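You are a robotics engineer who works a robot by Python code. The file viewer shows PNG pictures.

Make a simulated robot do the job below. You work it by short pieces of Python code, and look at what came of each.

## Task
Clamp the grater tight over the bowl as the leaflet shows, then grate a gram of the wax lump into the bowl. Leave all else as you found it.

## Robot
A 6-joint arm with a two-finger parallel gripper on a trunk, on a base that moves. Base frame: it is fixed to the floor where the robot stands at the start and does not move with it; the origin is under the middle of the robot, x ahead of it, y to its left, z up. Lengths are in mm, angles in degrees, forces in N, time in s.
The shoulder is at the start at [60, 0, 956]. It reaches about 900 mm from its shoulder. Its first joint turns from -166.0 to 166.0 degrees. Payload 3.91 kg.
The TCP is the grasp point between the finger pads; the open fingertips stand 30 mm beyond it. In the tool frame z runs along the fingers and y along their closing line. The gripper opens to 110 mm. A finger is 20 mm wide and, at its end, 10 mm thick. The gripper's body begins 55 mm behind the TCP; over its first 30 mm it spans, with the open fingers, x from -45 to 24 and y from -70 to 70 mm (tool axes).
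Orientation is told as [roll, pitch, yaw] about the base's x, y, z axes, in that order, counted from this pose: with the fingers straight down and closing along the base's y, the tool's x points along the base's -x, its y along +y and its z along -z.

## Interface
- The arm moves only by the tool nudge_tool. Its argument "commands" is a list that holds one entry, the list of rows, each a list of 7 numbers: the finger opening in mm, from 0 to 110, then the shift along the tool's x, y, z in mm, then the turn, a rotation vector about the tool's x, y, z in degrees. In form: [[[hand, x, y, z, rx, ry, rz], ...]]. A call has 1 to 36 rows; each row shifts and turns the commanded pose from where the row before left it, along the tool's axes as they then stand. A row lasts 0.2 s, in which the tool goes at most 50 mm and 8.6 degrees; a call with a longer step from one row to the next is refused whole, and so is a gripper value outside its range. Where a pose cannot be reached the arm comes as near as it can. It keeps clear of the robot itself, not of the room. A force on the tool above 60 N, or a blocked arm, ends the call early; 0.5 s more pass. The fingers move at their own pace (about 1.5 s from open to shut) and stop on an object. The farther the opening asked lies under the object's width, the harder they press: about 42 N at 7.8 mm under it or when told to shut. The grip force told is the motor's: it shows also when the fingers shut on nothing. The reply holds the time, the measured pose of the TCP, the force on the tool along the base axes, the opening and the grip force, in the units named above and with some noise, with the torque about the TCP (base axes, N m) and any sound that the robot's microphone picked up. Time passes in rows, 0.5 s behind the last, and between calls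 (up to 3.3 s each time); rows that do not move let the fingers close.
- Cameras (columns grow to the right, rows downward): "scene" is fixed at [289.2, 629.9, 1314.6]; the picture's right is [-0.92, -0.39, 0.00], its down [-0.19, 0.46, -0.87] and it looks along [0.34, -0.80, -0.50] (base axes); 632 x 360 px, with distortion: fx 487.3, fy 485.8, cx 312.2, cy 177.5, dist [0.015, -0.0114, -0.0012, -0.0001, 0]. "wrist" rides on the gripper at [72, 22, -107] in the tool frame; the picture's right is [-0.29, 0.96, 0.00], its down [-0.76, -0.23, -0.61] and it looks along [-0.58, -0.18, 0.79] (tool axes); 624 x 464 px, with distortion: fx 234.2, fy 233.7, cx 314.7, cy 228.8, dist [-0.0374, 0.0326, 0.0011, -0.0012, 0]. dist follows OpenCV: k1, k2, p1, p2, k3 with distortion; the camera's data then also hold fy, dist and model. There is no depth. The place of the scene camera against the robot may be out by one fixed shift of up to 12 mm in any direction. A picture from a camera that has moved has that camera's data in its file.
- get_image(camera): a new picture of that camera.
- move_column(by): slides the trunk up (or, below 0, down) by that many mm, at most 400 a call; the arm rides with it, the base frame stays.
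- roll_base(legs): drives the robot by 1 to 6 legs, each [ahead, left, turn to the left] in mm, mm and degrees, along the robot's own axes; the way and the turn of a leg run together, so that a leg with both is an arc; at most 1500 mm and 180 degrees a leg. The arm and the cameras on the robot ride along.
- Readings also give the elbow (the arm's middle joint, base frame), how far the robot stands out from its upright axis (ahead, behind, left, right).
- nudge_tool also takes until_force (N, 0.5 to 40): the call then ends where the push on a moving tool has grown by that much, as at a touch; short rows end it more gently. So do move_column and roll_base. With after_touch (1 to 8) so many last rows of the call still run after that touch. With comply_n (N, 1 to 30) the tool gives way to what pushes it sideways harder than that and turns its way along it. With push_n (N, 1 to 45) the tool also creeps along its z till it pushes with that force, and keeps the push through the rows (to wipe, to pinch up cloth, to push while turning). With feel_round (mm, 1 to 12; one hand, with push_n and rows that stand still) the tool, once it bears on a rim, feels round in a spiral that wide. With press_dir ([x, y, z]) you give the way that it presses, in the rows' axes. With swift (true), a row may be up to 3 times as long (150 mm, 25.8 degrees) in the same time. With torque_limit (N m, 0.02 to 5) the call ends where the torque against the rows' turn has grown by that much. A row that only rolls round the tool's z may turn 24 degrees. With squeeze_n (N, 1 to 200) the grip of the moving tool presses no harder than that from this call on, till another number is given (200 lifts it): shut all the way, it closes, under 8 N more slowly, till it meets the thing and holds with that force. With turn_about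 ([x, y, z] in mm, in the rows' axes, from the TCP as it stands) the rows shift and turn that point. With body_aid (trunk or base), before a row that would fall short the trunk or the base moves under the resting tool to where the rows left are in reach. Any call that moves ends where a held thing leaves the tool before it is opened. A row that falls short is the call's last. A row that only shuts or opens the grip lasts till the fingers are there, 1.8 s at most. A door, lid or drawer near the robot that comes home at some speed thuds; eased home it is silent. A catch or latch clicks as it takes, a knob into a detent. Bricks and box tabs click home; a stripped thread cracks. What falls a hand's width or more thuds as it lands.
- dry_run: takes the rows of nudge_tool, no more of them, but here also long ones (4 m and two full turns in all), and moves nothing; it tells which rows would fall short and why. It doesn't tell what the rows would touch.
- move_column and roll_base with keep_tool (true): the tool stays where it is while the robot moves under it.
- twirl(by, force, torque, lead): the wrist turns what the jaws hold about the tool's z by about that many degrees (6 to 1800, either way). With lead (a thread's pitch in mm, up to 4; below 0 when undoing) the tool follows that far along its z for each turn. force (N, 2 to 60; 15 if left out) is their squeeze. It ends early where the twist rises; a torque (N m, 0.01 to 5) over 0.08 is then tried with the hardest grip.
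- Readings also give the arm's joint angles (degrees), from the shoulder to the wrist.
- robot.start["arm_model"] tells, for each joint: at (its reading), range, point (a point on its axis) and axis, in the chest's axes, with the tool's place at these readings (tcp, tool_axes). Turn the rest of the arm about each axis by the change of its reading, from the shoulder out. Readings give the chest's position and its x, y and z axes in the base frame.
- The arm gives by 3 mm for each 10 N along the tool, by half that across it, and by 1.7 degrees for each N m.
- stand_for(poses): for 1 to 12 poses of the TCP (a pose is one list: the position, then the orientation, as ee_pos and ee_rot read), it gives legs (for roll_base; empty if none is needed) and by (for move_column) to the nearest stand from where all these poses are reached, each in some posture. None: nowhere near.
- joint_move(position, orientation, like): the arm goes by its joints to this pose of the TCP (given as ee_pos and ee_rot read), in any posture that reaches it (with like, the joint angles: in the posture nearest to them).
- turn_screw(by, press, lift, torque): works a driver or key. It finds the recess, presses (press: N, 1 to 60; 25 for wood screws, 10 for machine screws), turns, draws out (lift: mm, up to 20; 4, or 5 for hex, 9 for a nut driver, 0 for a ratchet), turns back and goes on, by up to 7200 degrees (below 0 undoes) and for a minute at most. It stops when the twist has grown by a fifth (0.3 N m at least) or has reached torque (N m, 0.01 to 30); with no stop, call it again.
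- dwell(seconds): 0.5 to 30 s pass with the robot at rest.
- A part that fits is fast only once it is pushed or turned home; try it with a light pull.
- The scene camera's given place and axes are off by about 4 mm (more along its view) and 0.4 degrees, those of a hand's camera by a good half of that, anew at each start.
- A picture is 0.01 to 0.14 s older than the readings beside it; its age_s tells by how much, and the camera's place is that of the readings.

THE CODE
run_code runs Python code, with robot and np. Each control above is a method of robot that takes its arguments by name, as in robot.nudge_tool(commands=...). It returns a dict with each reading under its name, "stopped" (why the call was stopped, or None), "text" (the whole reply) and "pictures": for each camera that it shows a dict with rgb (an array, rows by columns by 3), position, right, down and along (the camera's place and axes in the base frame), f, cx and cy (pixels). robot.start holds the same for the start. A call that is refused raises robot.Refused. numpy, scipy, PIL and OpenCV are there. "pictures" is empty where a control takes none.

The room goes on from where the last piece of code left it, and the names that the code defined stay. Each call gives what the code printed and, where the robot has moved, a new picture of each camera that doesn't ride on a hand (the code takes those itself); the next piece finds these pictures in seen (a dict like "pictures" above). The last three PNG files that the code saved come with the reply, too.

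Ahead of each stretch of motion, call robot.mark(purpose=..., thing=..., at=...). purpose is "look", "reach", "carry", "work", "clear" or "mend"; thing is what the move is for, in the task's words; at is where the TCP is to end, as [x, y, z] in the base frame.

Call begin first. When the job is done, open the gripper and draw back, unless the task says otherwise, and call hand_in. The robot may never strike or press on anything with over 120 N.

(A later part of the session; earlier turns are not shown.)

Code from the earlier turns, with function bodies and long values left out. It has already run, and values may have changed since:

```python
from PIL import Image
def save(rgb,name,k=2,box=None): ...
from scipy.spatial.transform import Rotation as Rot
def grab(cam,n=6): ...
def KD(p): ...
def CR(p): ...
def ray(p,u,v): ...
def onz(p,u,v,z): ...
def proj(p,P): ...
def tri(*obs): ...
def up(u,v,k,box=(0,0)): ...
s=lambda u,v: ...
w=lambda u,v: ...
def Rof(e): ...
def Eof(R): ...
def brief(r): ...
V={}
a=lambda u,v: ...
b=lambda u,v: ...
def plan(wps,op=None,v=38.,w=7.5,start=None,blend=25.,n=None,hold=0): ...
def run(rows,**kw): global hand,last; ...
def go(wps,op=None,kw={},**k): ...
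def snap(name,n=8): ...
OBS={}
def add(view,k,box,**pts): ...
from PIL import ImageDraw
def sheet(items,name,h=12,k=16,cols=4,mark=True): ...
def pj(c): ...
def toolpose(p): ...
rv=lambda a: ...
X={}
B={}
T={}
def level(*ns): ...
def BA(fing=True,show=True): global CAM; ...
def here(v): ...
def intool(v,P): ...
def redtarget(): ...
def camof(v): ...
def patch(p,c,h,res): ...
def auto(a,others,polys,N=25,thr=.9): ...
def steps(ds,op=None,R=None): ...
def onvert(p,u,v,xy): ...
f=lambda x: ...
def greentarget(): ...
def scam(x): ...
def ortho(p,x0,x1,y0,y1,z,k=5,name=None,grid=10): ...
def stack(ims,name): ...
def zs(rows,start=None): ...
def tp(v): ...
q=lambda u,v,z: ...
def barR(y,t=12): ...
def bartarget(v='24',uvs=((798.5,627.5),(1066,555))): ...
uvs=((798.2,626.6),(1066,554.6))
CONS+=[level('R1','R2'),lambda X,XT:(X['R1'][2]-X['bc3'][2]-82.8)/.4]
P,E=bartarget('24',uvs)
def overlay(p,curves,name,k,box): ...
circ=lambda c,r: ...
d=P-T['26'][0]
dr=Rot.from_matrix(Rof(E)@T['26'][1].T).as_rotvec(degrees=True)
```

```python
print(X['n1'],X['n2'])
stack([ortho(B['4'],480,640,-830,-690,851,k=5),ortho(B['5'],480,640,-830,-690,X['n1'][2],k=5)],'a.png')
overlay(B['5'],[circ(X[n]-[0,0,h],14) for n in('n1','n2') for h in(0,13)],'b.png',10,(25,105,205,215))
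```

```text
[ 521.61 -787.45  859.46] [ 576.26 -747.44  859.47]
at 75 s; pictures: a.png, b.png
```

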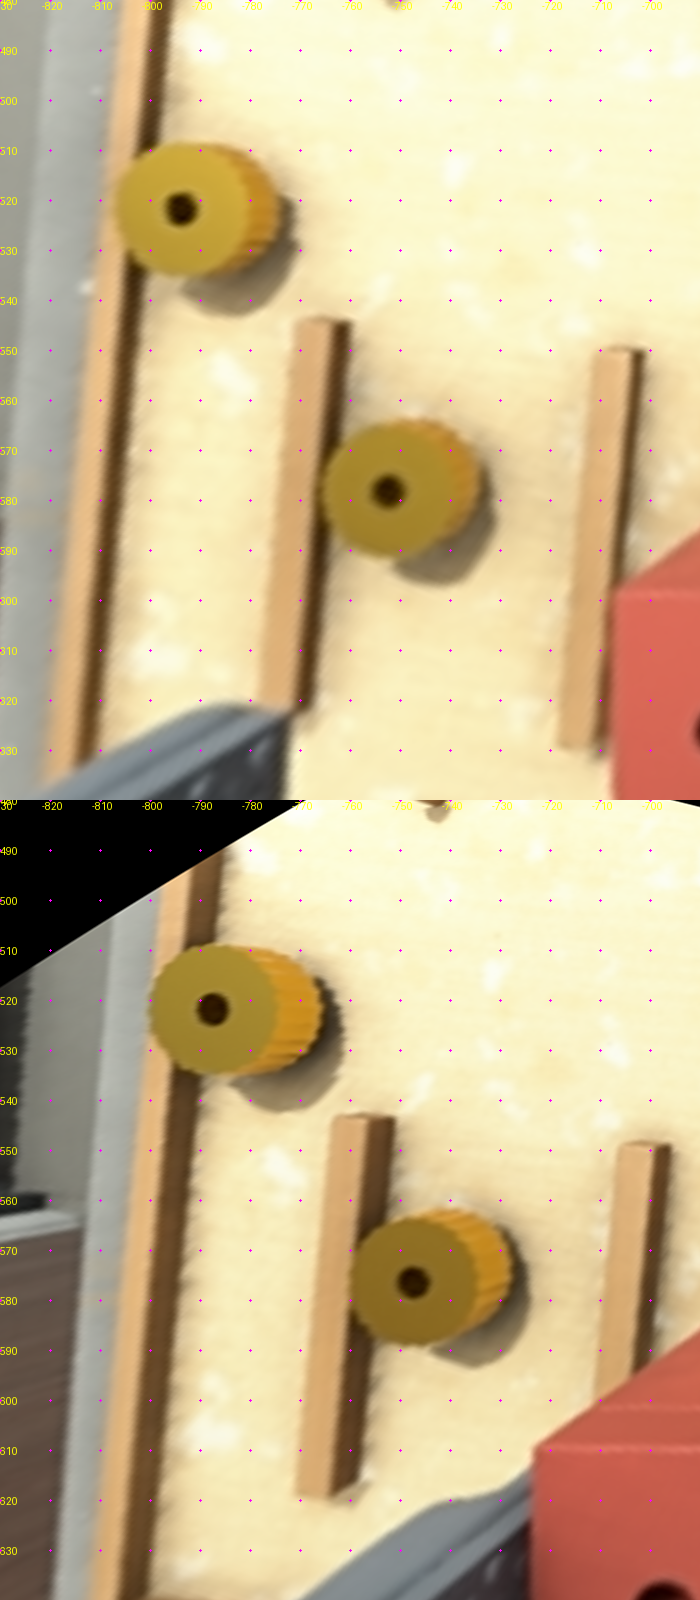

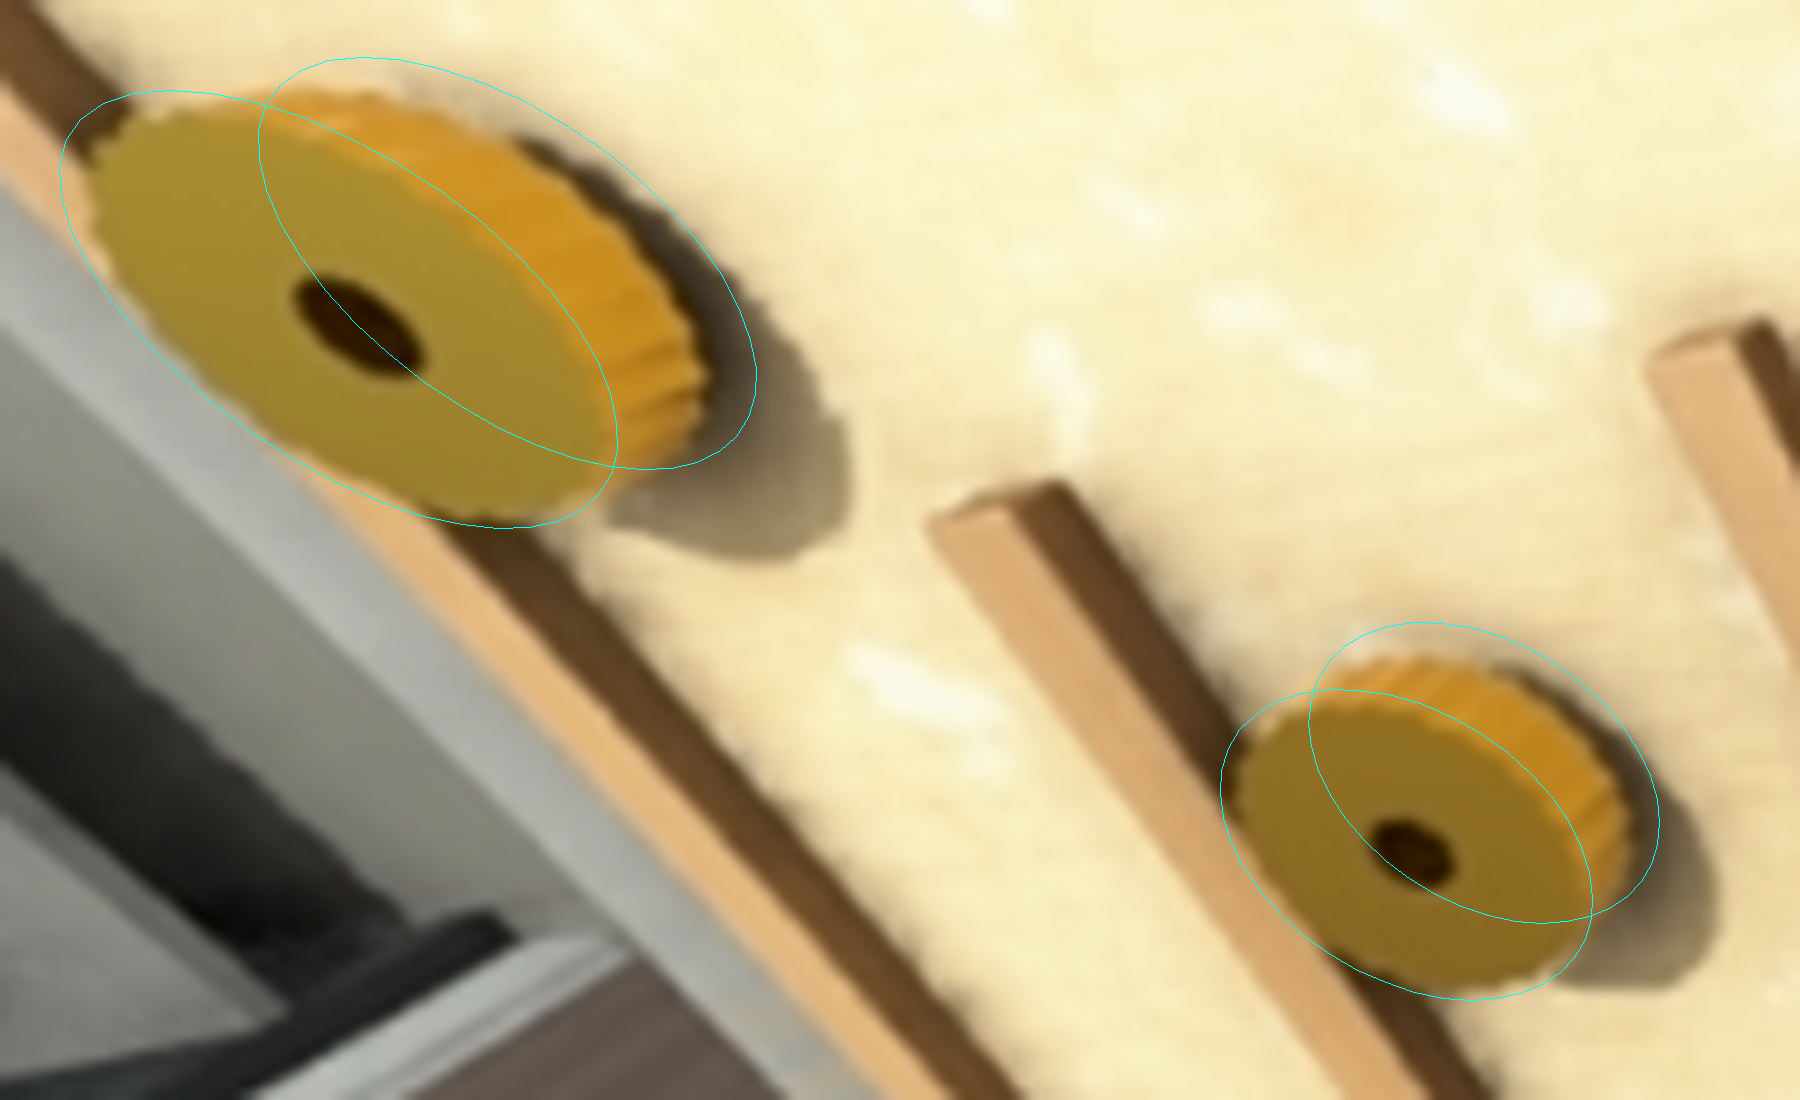

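```python
N=X['n2']
rows=plan([([553,-447,1020],None),([N[0]-4,N[1]+60,1000],[0,0,-95]),([N[0],N[1],955],None),([N[0],N[1],920],None)],op=100,blend=16,start=tp('27'),v=36)
for r,p in zip(rows,zs(rows)):
    if p[1]<-480:r[0]=40.
d=robot.dry_run(commands=[rows])['text'];print(d,len(rows));print(zs(rows)[:4])
if 'every row' in d:
    robot.mark(purpose='clear',thing='clamp bar',at=[553,-447,1020])
    run([[100,0,0,0,0,0,0]])
    robot.mark(purpose='reach',thing='first clamp nut',at=[float(N[0]),float(N[1]),878])
    run(rows);snap('28');save(V['28']['rgb'],'w.png',3,(0,0,624,340));save(grab('scene')['rgb'],'s.png',12,(315,60,425,170))
```

```text
every row is in reach 13
[[ 552.92 -447.24  991.9 ]
 [ 553.15 -449.52 1013.28]
 [ 555.43 -478.07 1017.87]
 [ 558.26 -513.52 1014.9 ]]
t 75.3 pos [553.5, -446.2, 979.4] rot [0.5, 11.7, -94.8] F [0.2, 0.0, -0.4] M [-0.04, -0.01, -0.02] open 100.3 g 0.1 stop None J [15.7, 33.3, 0.0, 87.1, 13.2, 61.9, 72.9]
   > mean force: [0.0, -0.3, 0.13]
   > joints allow a turn about the tool's z of: [100.0, -240.0]
t 78.9 pos [581.0, -747.2, 919.2] rot [-0.4, 0.2, -94.9] F [-0.1, 0.3, -0.3] M [0.03, -0.02, 0.0] open 40.0 g 0.1 stop None J [39.4, 59.0, 0.0, 51.3, -0.1, 70.1, 55.7]
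   > joints allow a turn about the tool's z of: [110.0, -220.0]
at 79 s; pictures: scene, w.png, s.png
```

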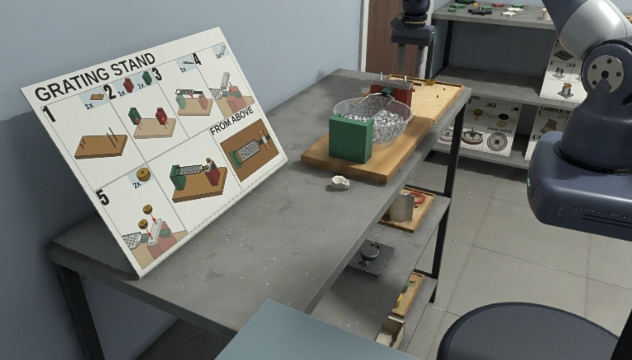

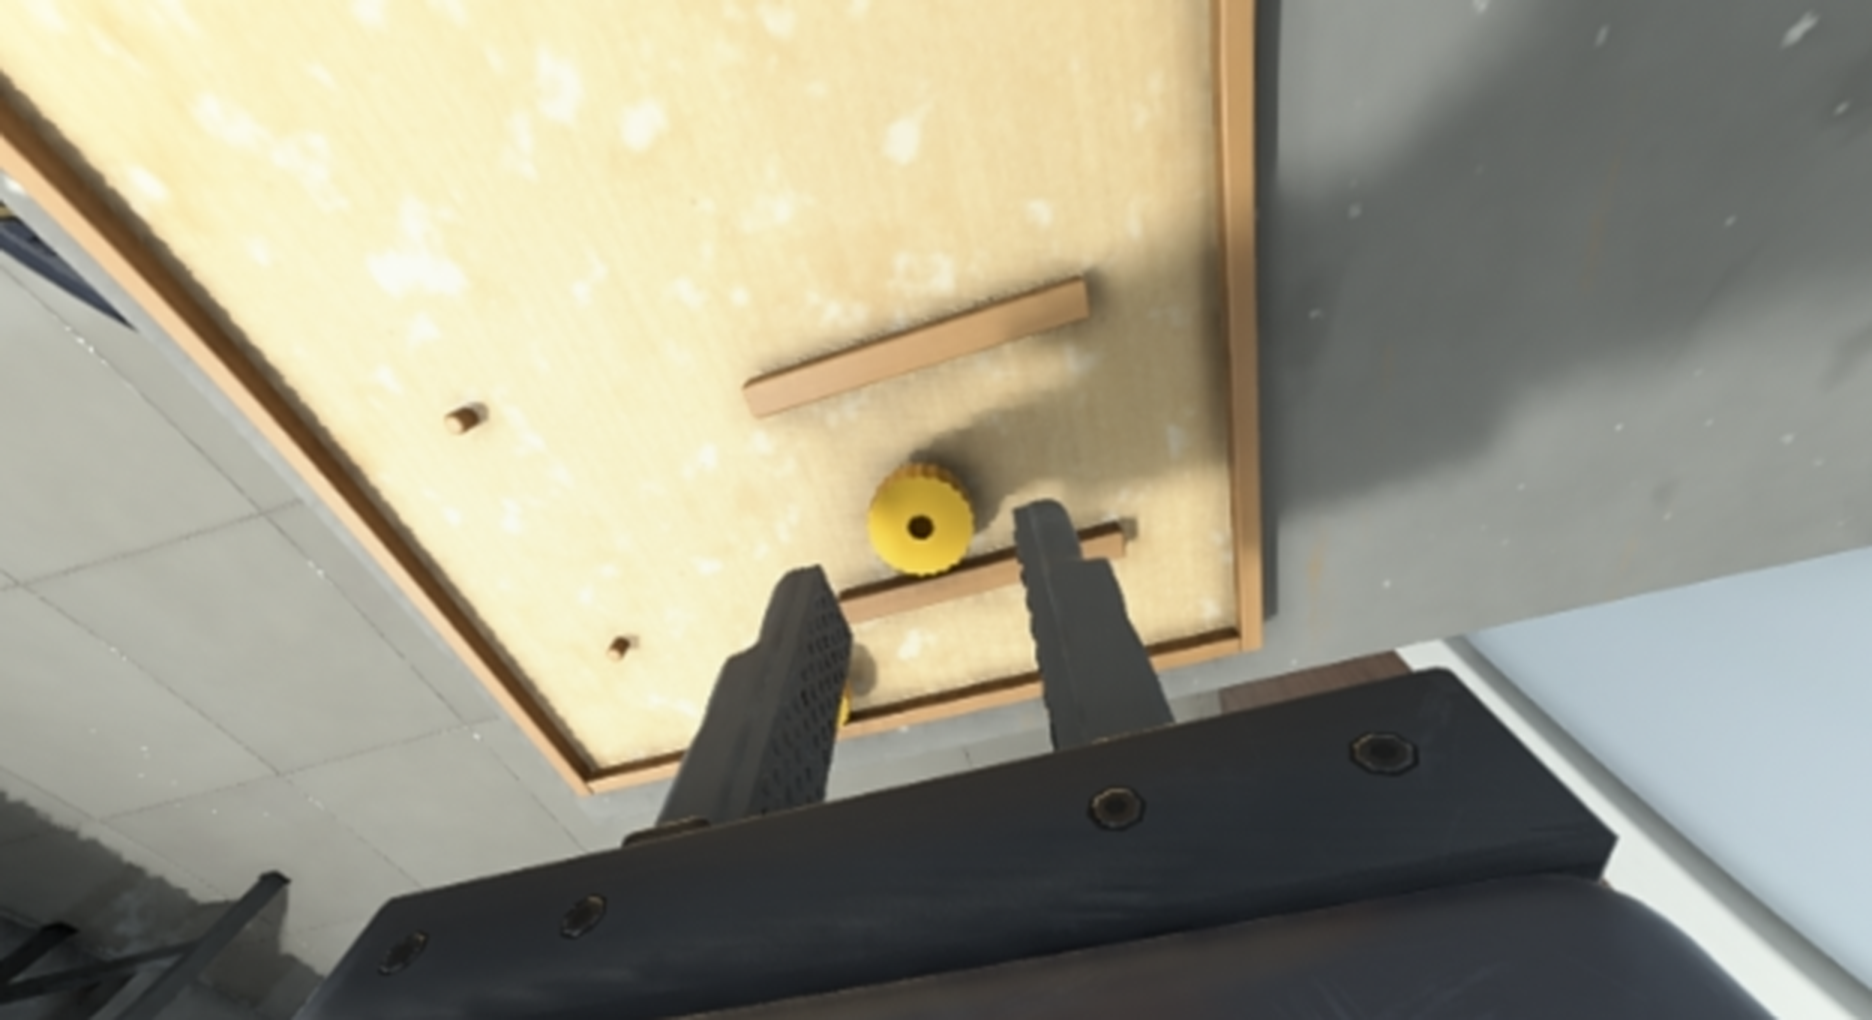

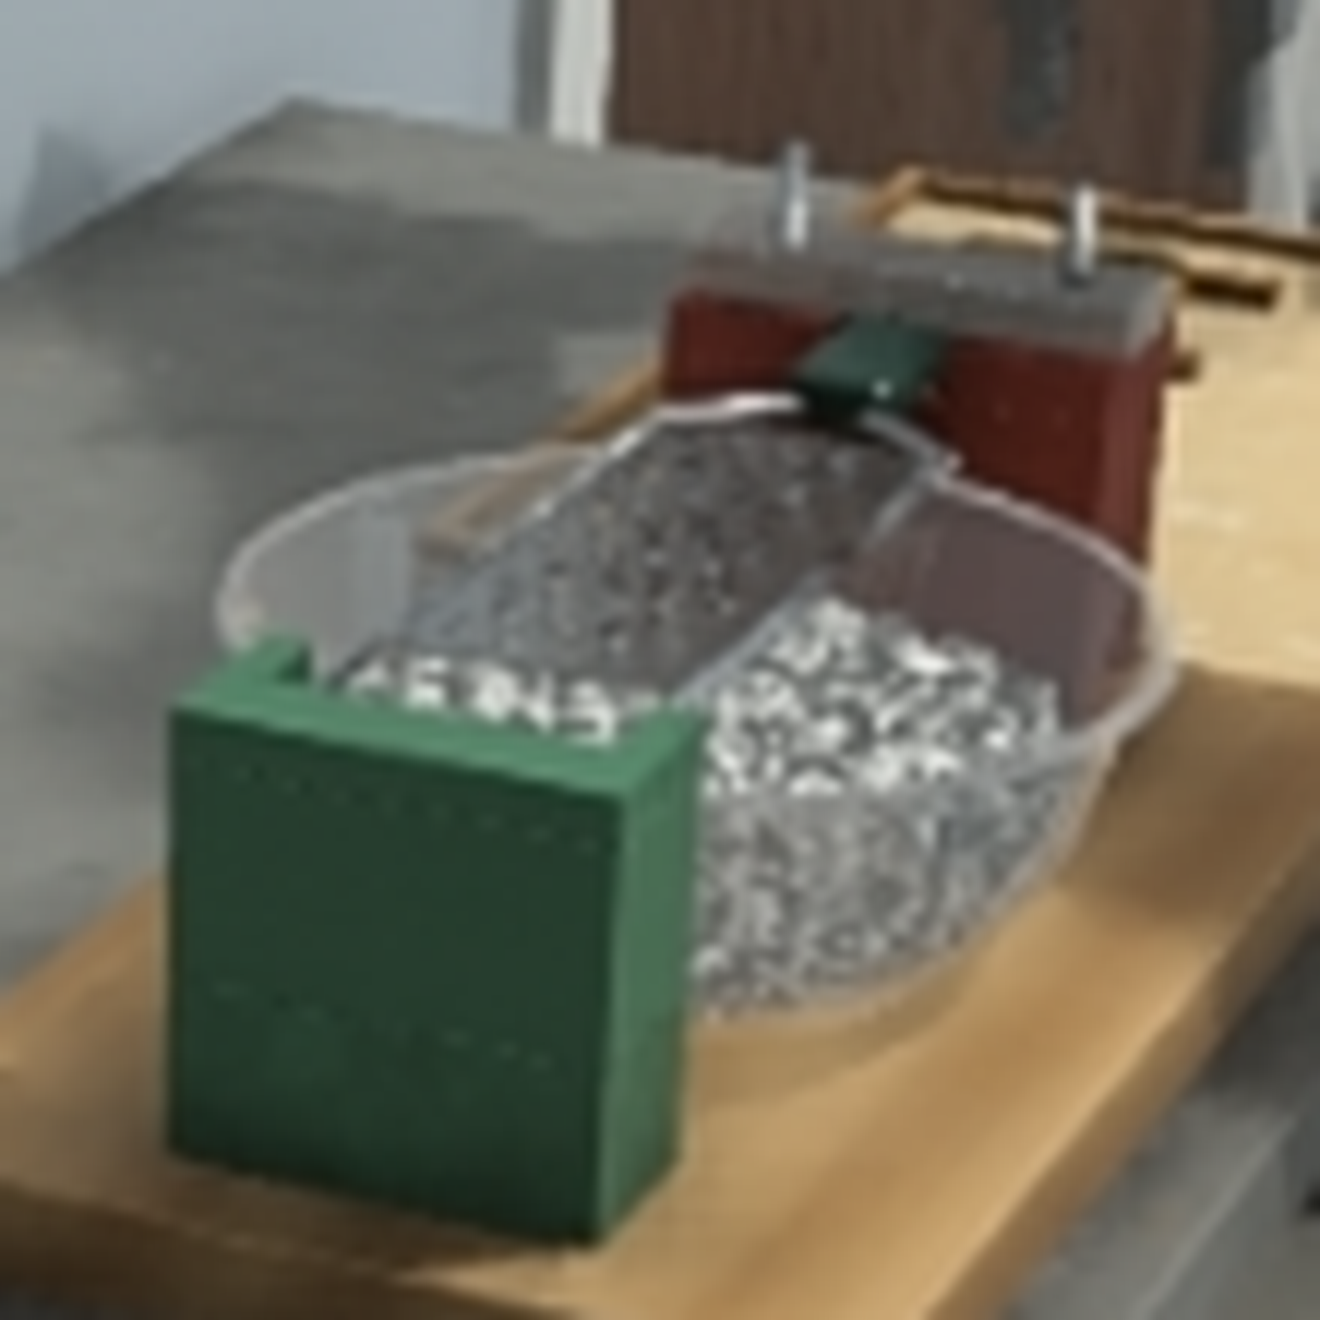

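```python
add('28',3,(0,0),n2=(920.5,527),tc2=(583,796),tc4=(1262,649),pg1=(453,425),pg2=(615,652),st1=(756,419),st2=(1088,315),st3=(1126,554))
add('4',3,(0,0),pg1=(637,135),pg2=(442,211),st1=(697,389),st2=(788,578));add('5',3,(0,0),pg1=(83,75),st1=(570,424),st3=(529,708),tc4=(477,798));add('10',3,(0,0),pg1=(1201,419),pg2=(1438,318),st1=(1214,142));add('11',3,(0,0),pg1=(1270,476),pg2=(1578,348),st1=(1306,124))
add('3',3,(0,0),tc4=(491,745))
auto('28',['4','5','10','11'],[([(150,30),(1180,10),(1190,250),(730,360),(760,560),(600,600)],845),([(1290,10),(1860,10),(1860,500),(1300,620)],840)],N=14,thr=.9)
def prune(t=.9):
    for n in [n for n in OBS if n[0]=='_' and len(OBS[n])>1]:
        if max(np.linalg.norm(proj(B[v],X[n])[0]-uv) for v,uv in OBS[n].items())>t: del OBS[n]
CONS+=[level('tc1','tc2','tc3','tc4')]
import time;t0=time.time();BA(show=False);prune();print(time.time()-t0)
print(here('28'),X['n1'],X['n2'],X['tc2'],X['pg1'],X['pg2'],X['st1'],np.array([X[n][2] for n in OBS if n.startswith('_28')]))
overlay(B['28'],[circ(X['n2']-[0,0,h],13) for h in(0,10)]+[circ(X['n2'],3)],'b.png',16,(280,145,335,200))
```

```text
matches 4
cam [-3.4   2.2   3.39 -0.13 -0.11 -0.08  9.86 28.4   0.58] sd [0.28 0.19 1.13 0.04 0.05 0.06 0.17 1.02 0.24] rms 4.21
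big [('bc2', '0', [-1.0, -0.0]), ('g1', '1', [-0.9, 0.2]), ('bh2', '1', [0.9, 0.6]), ('tc1', '10', [-1.1, 0.2]), ('tc2', '10', [-0.2, -1.1]), ('bcn', '5', [0.9, -0.3]), ('bcn', '11', [-0.1, -1.0]), ('pg1', '4', [0.7, 4.7]), ('pg1', '5', [120.9, -17.2]), ('pg1', '10', [1.2, -0.4]), ('pg1', '11', [1.7, -0.2]), ('_28_0_1', '28', [-0.1, 0.9])]
7.486806869506836
(array([ 579.99, -746.36,  918.73]), array([ -0.38,   0.19, -94.94])) [ 521.76 -788.01  859.27] [ 576.38 -747.53  859.31] [ 426.16 -798.89  852.37] [ 485.35 -684.25  858.28] [ 475.05 -753.91  851.55] [ 549.71 -709.88  852.66] [850.54]
at 79 s; pictures: b.png
```

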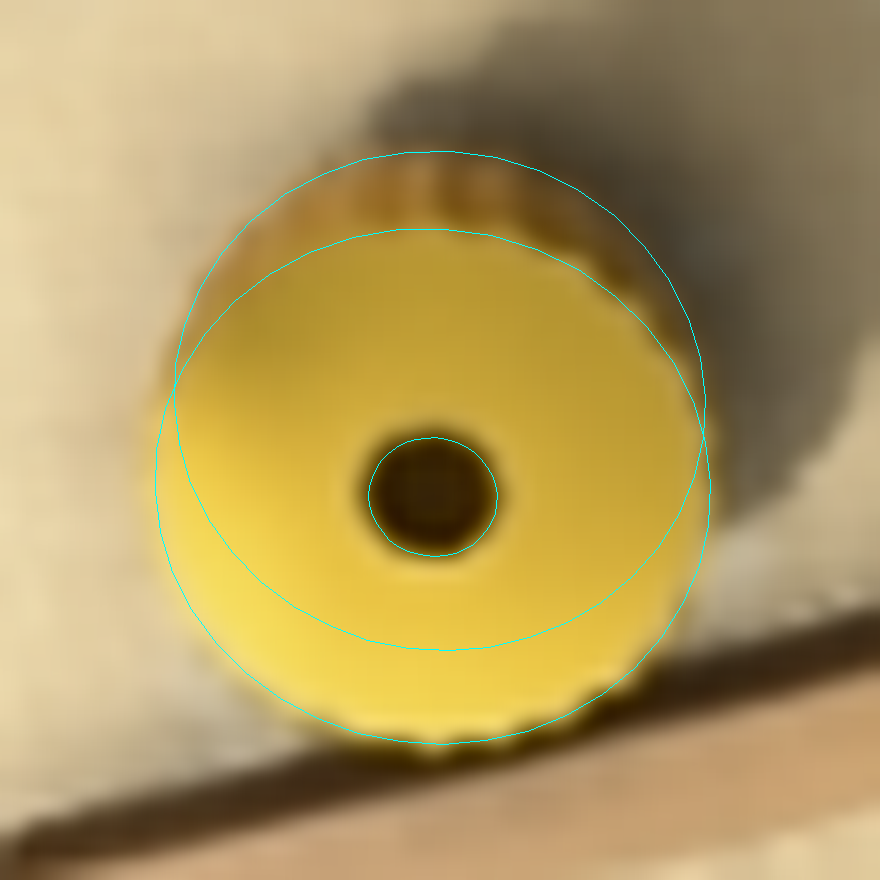

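```python
OBS['pg2']['5']=OBS['pg1'].pop('5')
BA(show=False);prune();N=X['n2'];print(N,here('28'))
r=go([([N[0],N[1],900],[0,0,-95]),([N[0],N[1],N[2]+20.3],None)],start=here('28'),v=5,blend=3,op=36,kw=dict(until_force=4))
snap('29');print(tp('29'))
def nuthole(v,guess):
    g=V[v]['rgb'];u,w=[int(round(a)) for a in guess];h=9
    for it in range(3):
        s=g[w-h:w+h+1,u-h:u+h+1,0];lo,hi=s.min(),np.percentile(s,60);m=np.clip((hi-s)/(hi-lo)*2-.5,0,1)
        yy,xx=np.mgrid[w-h:w+h+1,u-h:u+h+1];c=((m*xx).sum()/m.sum(),(m*yy).sum()/m.sum());u,w=[int(round(a)) for a in c]
    return c
c=camof('29');uv=nuthole('29',proj(c,N)[0]);Pn=onz(c,*uv,N[2]);Pt,Rt=toolpose(V['29']);print(uv,Pn,Rt.T@(Pn-Pt))
overlay(c,[circ(Pn-[0,0,h],13) for h in(0,10)]+[circ(Pn,3)],'b.png',12,(255,150,365,240))
```

```text
cam [-3.31  2.17  3.35 -0.15 -0.15 -0.07  9.86 28.35  0.59] sd [0.28 0.19 1.14 0.04 0.05 0.06 0.17 1.03 0.24] rms 0.22
big [('bc2', '0', [-1.0, 0.0]), ('g1', '1', [-0.9, 0.2]), ('bh2', '1', [0.9, 0.6]), ('tc1', '10', [-1.1, 0.2]), ('tc2', '10', [-0.2, -1.2]), ('bcn', '5', [1.1, -0.3]), ('bcn', '11', [-0.1, -1.0])]
[ 576.48 -747.62  859.34] (array([ 580.23, -746.31,  918.5 ]), array([ -0.37,   0.13, -94.98]))
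t 81.2 pos [574.7, -747.1, 882.6] rot [0.2, 0.0, -94.8] F [-0.5, 0.2, 0.5] M [0.01, -0.01, -0.01] open 35.8 g 0.1 stop None J [39.9, 61.1, 0.0, 54.1, 0.1, 64.6, 55.2]
   > joints allow a turn about the tool's z of: [110.0, -220.0]
(array([ 574.47, -747.2 ,  882.29]), array([  0.17,  -0.05, -94.84]))
(np.float64(312.09709712774224), np.float64(196.78978820849736)) [ 576.33 -747.82  859.34] [-0.44  1.83 22.95]
at 81 s; pictures: scene, b.png
```

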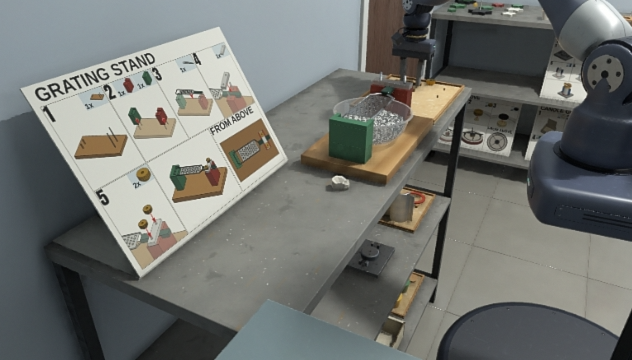

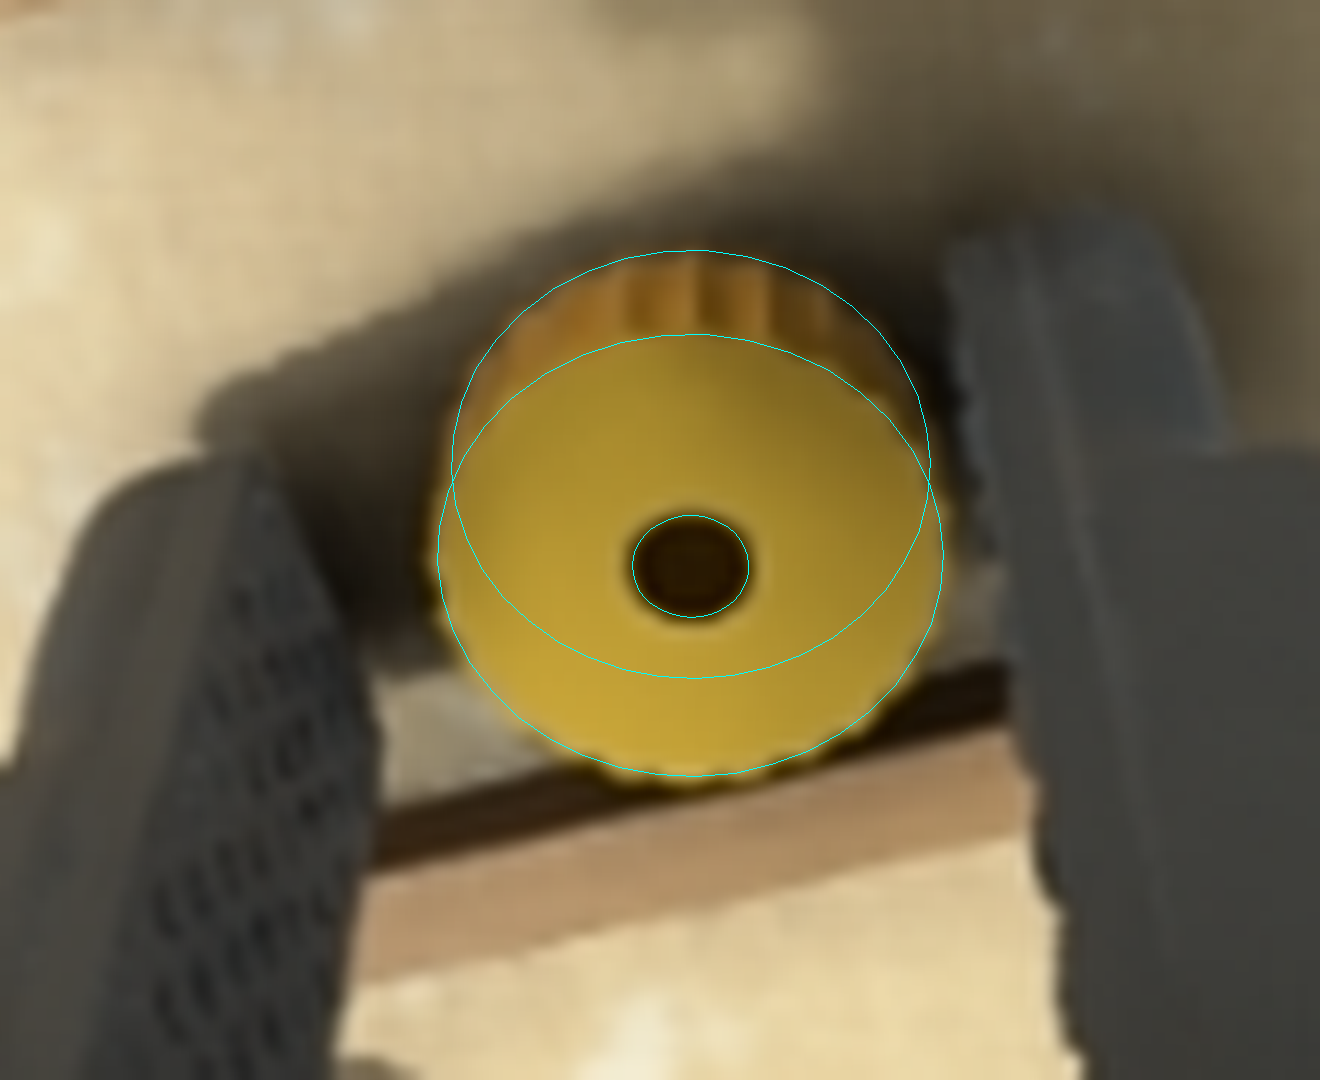

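```python
run([[36,-0.4,1.7,2.4,0,0,0],[36,0,0,0,0,0,0],[14,0,0,0,0,0,0],[14,0,0,0,0,0,0]])
snap('30');print(tp('30'))
c=camof('30');uv=nuthole('30',proj(c,N)[0]);Pn=onz(c,*uv,N[2]);Pt,Rt=toolpose(V['30']);print(uv,Pn,Rt.T@(Pn-Pt))
overlay(c,[circ(Pn-[0,0,h],13.3) for h in(0,10)]+[circ(Pn,3)],'b.png',12,(255,150,365,240))
```

```text
t 82.8 pos [575.7, -749.4, 880.2] rot [0.1, 0.1, -94.8] F [0.8, -0.2, -0.9] M [-0.01, 0.01, -0.02] open 24.1 g 41.9 stop None J [39.9, 61.7, 0.0, 53.5, 0.1, 64.7, 55.2]
   > mean force: [0.24, -0.17, 0.07]
   > joints allow a turn about the tool's z of: [110.0, -220.0]
(array([ 575.4 , -748.73,  880.05]), array([  0.14,   0.06, -94.85]))
(np.float64(306.87006478569083), np.float64(197.78296206750858)) [ 574.52 -747.6   859.34] [ 1.04 -1.03 20.71]
at 83 s; pictures: scene, b.png
```

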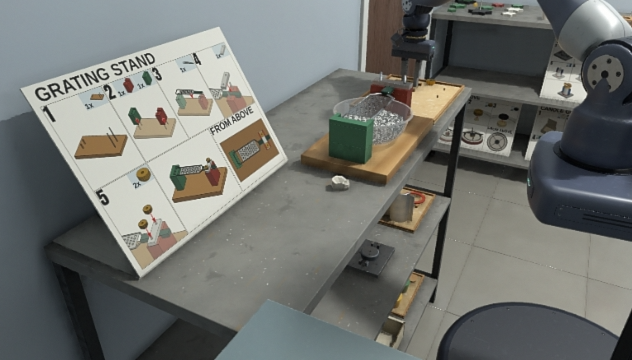

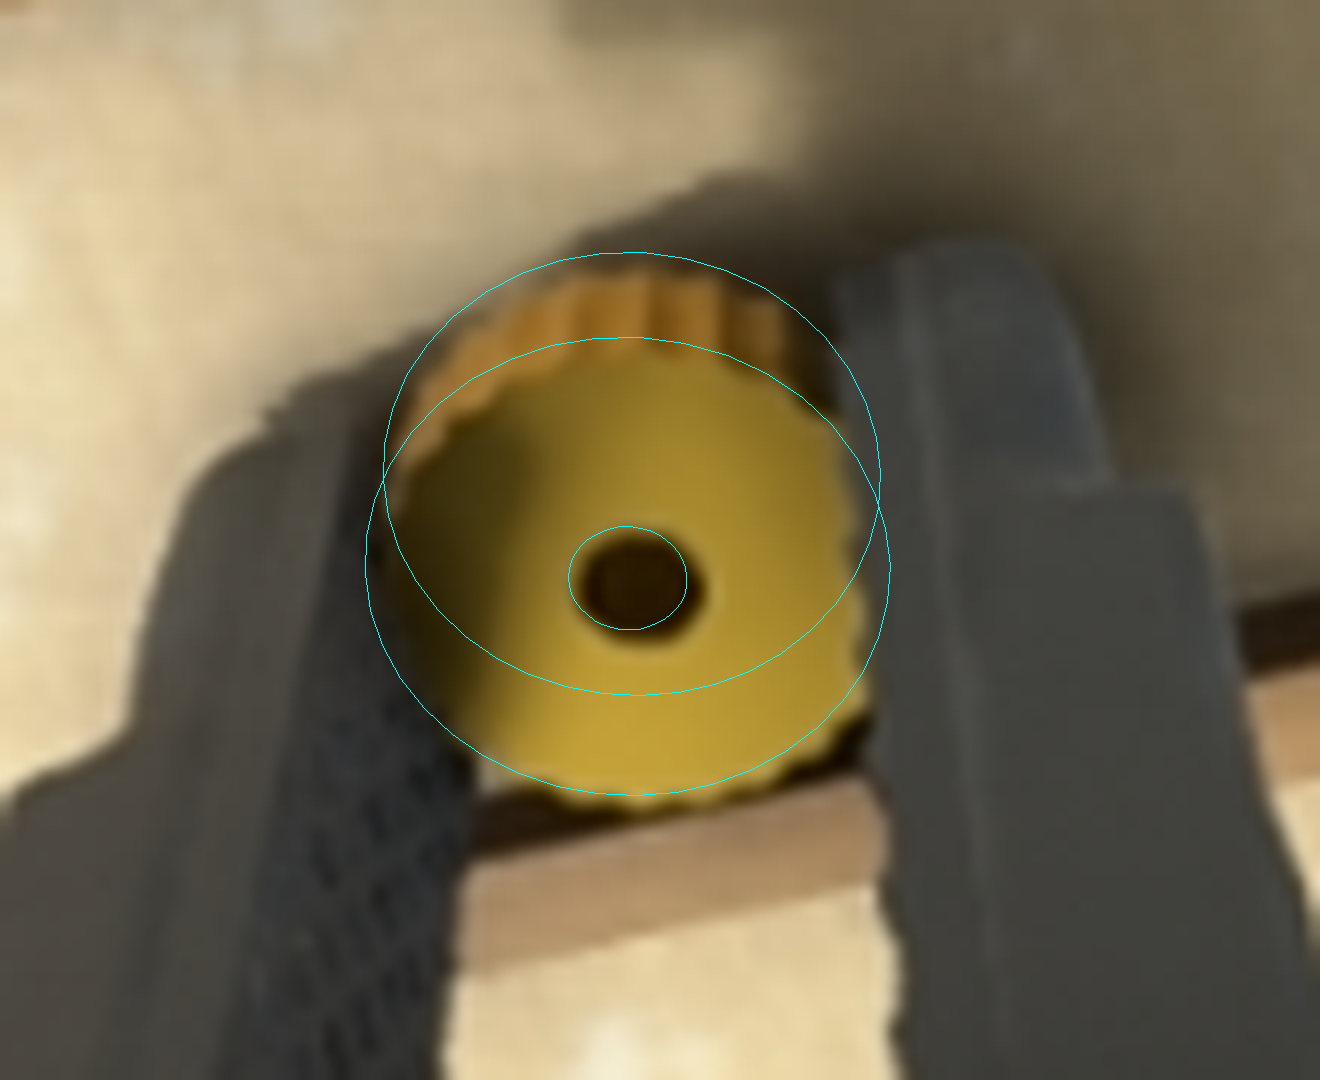

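```python
uvn=up(641,589,12,(255,150));NT=onz(B['tool'],*uvn,20.6);print(NT)
S=X['s2t']
robot.mark(purpose='carry',thing='first clamp nut onto the far stud',at=[float(S[0]),float(S[1]),1003])
P0=tp('30')[0]
go([(P0+[0,0,40],None),([S[0]-8,S[1]-130,1022],[0,0,-95]),([S[0]-1.5,S[1]-17,1014],None)],start=tp('30'),v=34,blend=16)
snap('31');print(tp('31'));save(V['31']['rgb'],'w.png',3,(0,0,624,340));save(V['31']['rgb'],'a.png',10,(185,125,360,250))
```

```text
[ 0.35 -0.55 20.6 ]
t 86.5 pos [580.6, -461.7, 1011.3] rot [-0.1, -0.2, -95.0] F [-0.3, -0.7, 0.3] M [0.05, 0.01, 0.01] open 24.1 g 41.8 stop None J [11.7, 33.7, 0.0, 79.3, -0.2, 66.9, 83.6]
   > joints allow a turn about the tool's z of: [80.0, -250.0]
(array([ 580.55, -461.28, 1010.25]), array([ -0.04,  -0.22, -94.93]))
at 87 s; pictures: scene, w.png, a.png
```

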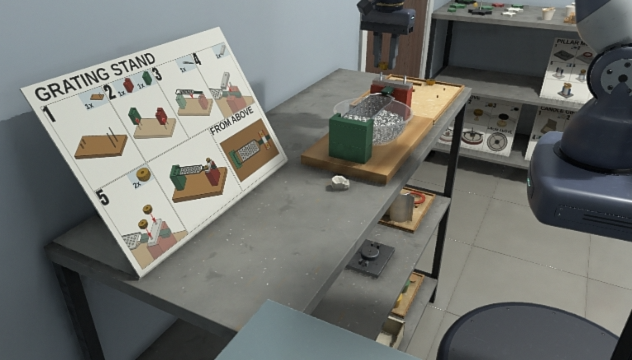

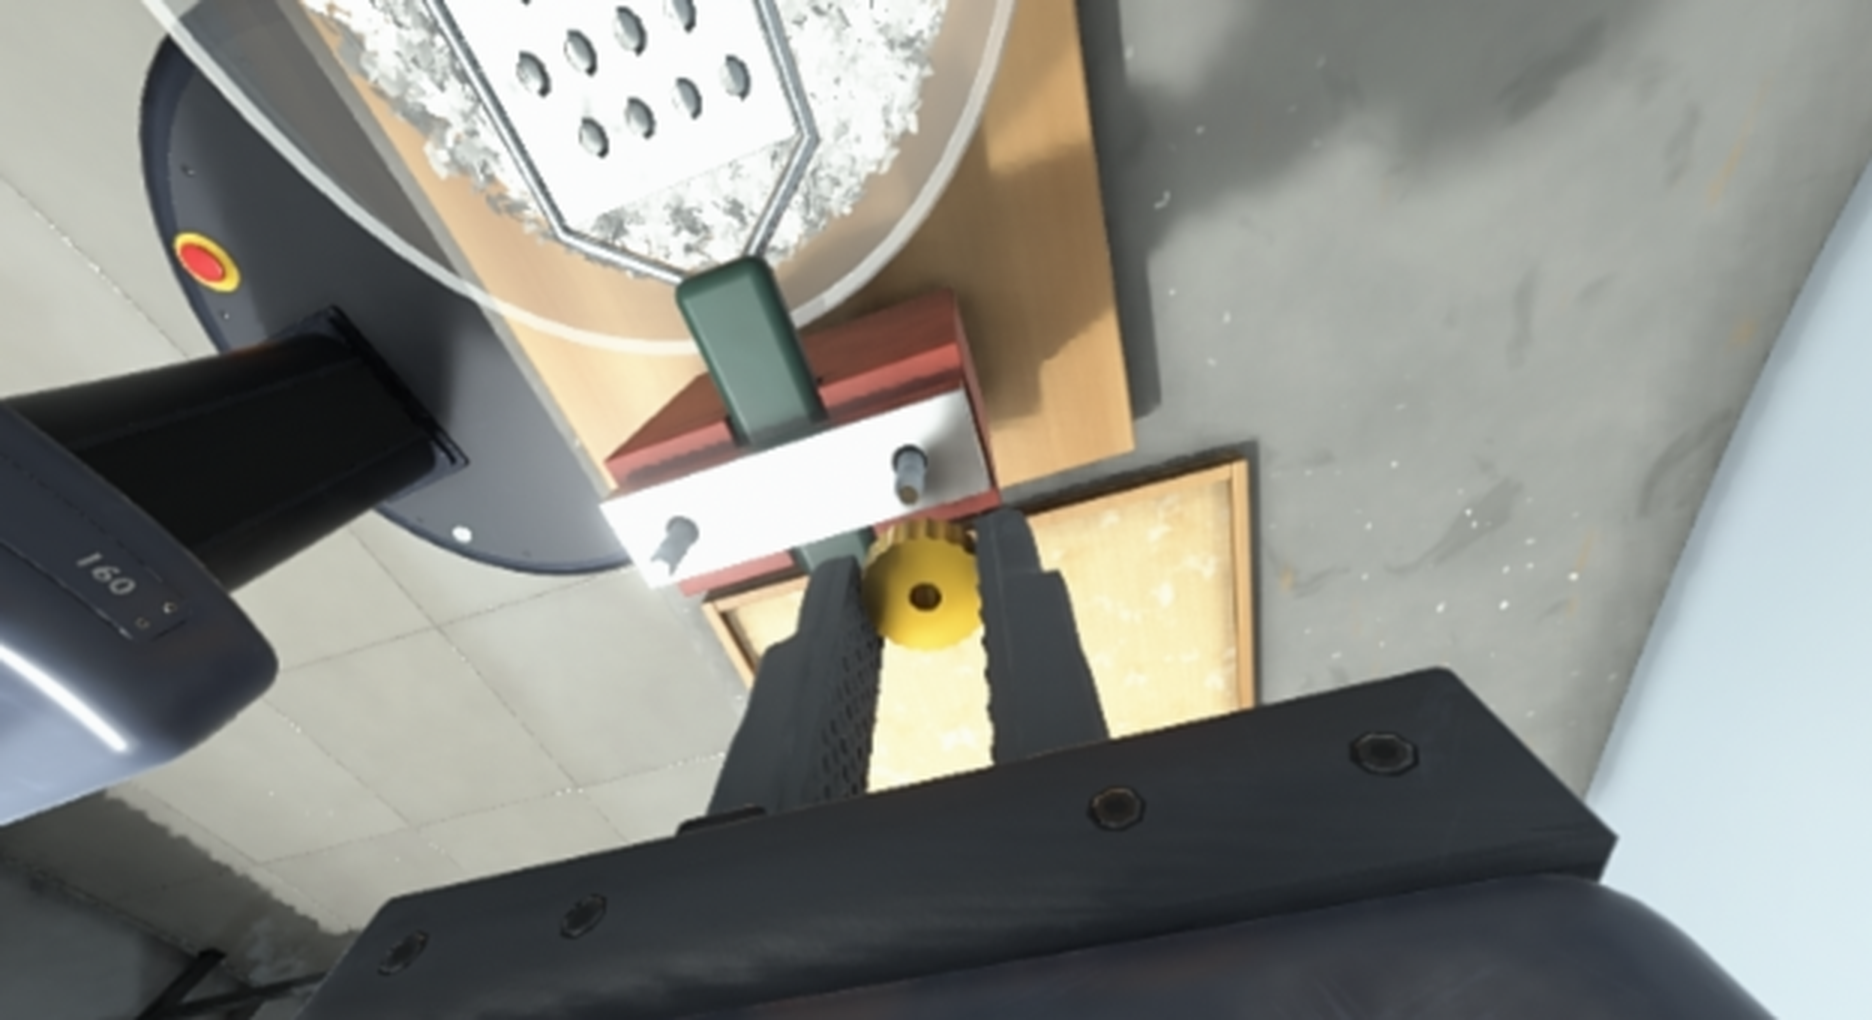

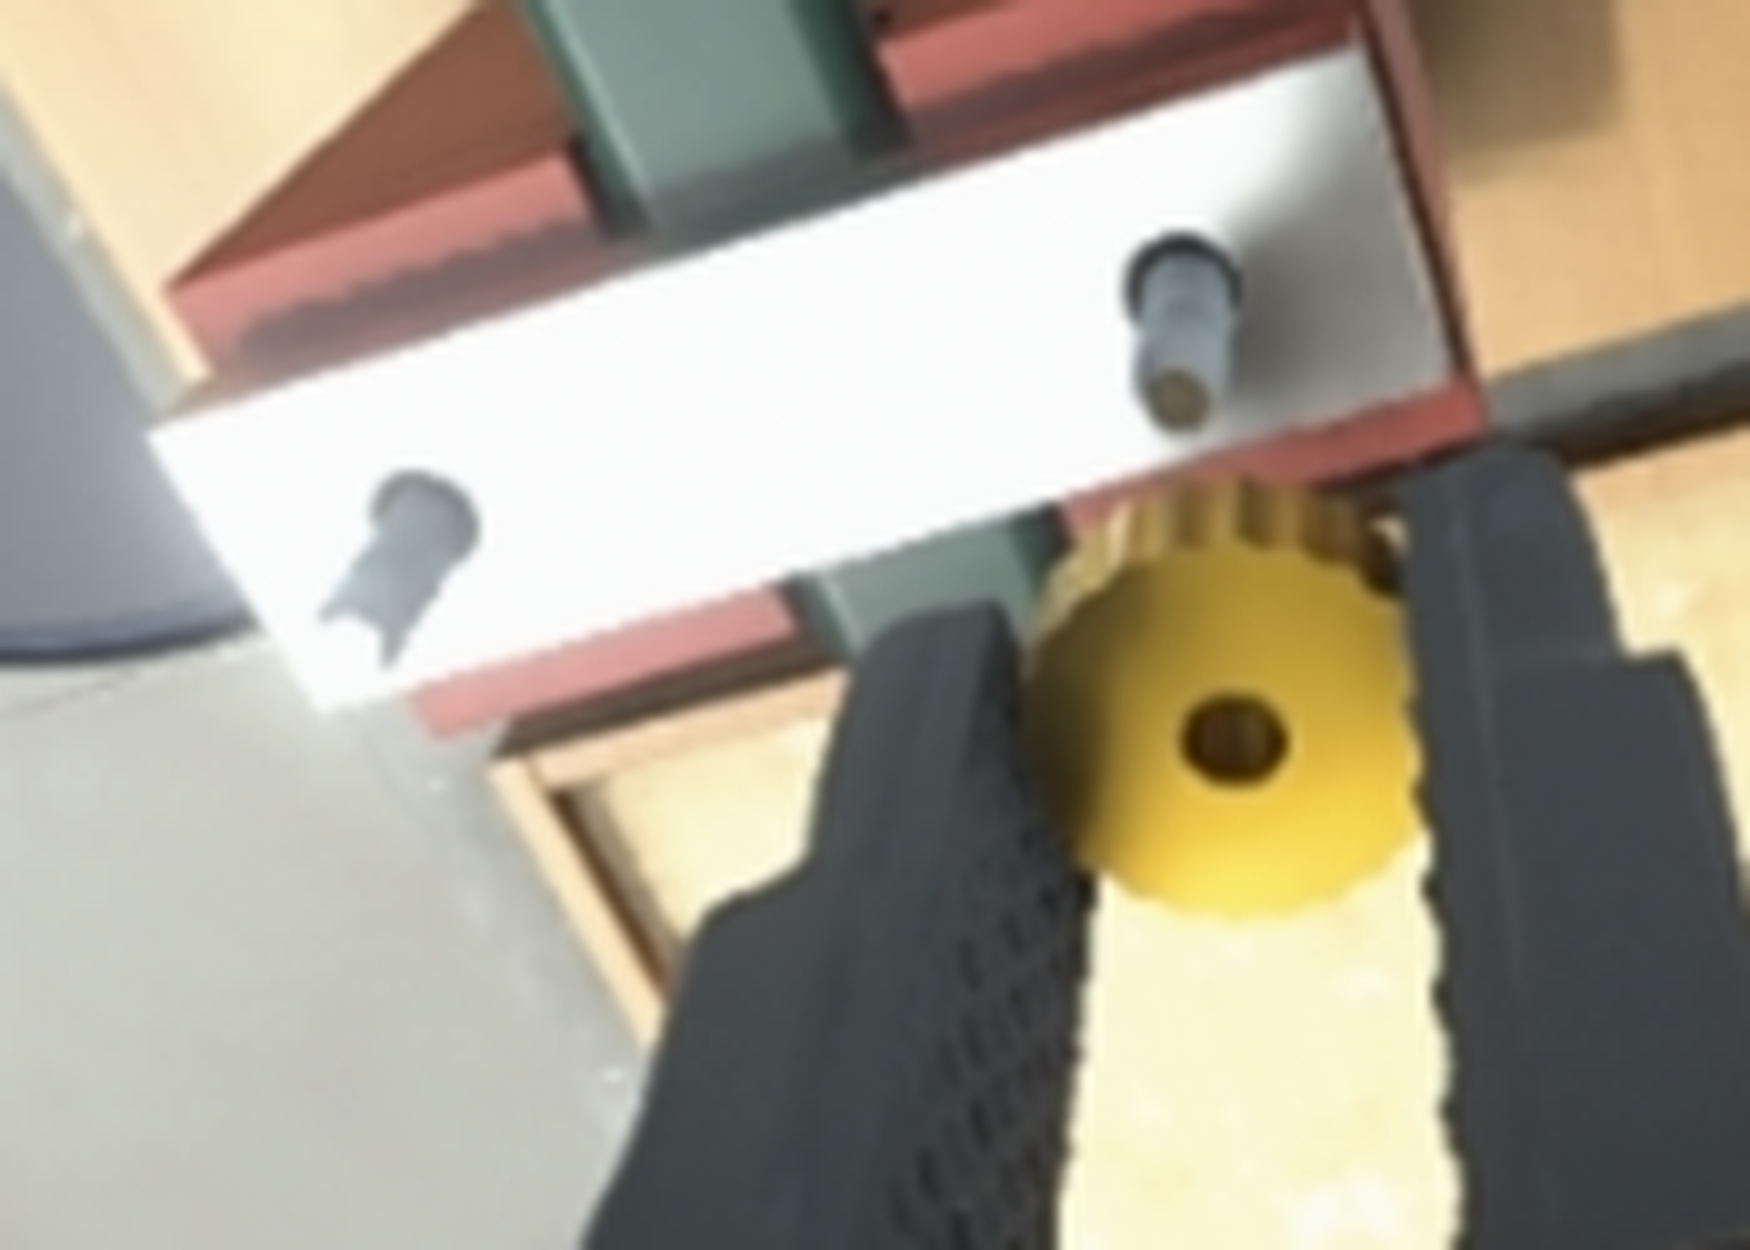

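```python
add('31',10,(185,125),s2t=(1180,400),s1t=(350,647),R1=(167,290),R3=(1488,425),R4=(432,742),tc1=(488,766),Ba=(145,433),Bb=(1355,45),Bc=(1457,372),Bd=(325,715));add('31',3,(0,0),bc3=(1134,449),tc3=(1246,459),R2=(958,343))
auto('25',['31'],[([(1210,10),(1850,10),(1750,800),(1400,600)],840)],N=12,thr=.92)
BA(show=False);prune();print(here('31'),X['s2t'],onz(B['31'],*OBS['s2t']['31'],X['s2t'][2]))
uvn=up(1234,740,10,(185,125));NT=onz(B['tool'],*uvn,20.6);print(NT)
print([onz(B['31'],*OBS[n]['31'],955.3) for n in('Ba','Bb','Bc','Bd')])
S=X['s2t'];E=[0,0,84];P=S-Rof(E)@(NT+[0,0,10]);print(P)
rows=plan([(P+[0,0,4],E)],start=here('31'),v=10,w=21);print(len(rows),np.array(rows)[:,6])
run(rows,swift=True)
snap('32');print(tp('32'));save(V['32']['rgb'],'w.png',3,(0,0,624,340));save(V['32']['rgb'],'a.png',10,(255,115,430,250))
```

```text
matches 8
cam [-3.28  2.17  3.32 -0.15 -0.16 -0.06  9.86 28.33  0.6 ] sd [0.28 0.19 1.13 0.03 0.05 0.06 0.17 1.03 0.24] rms 0.21
big [('bc2', '0', [-0.9, -0.0]), ('g1', '1', [-0.9, 0.2]), ('bh2', '1', [0.9, 0.6]), ('tc1', '10', [-1.1, 0.1]), ('tc2', '10', [-0.2, -1.2]), ('bcn', '5', [1.1, -0.3]), ('bcn', '11', [-0.1, -1.0])]
(array([ 580.54, -461.33, 1010.64]), array([  0.02,  -0.31, -94.91])) [ 582.63 -445.46  974.25] [ 582.53 -445.58  974.25]
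[ 0.39 -0.54 20.6 ]
[array([ 509.06, -426.92,  955.3 ]), array([ 598.95, -434.49,  955.3 ]), array([ 597.7 , -457.81,  955.3 ]), array([ 507.05, -451.11,  955.3 ])]
[ 582.13 -445.02 1004.85]
11 [ -6.63 -13.25 -19.88 -19.88 -19.88 -19.88 -19.88 -19.88 -19.88 -13.25  -6.63]
t 89.4 pos [583.2, -445.8, 1009.8] rot [-0.1, -0.4, 84.1] F [-0.4, 1.0, 0.1] M [0.01, -0.03, -0.01] open 24.1 g 42.1 stop None J [10.0, 33.8, 0.0, 79.5, 0.4, 66.6, -94.0]
   > joints allow a turn about the tool's z of: [260.0, -70.0]
(array([ 582.89, -445.74, 1009.52]), array([-0.1 , -0.4 , 84.12]))
at 89 s; pictures: scene, w.png, a.png
```

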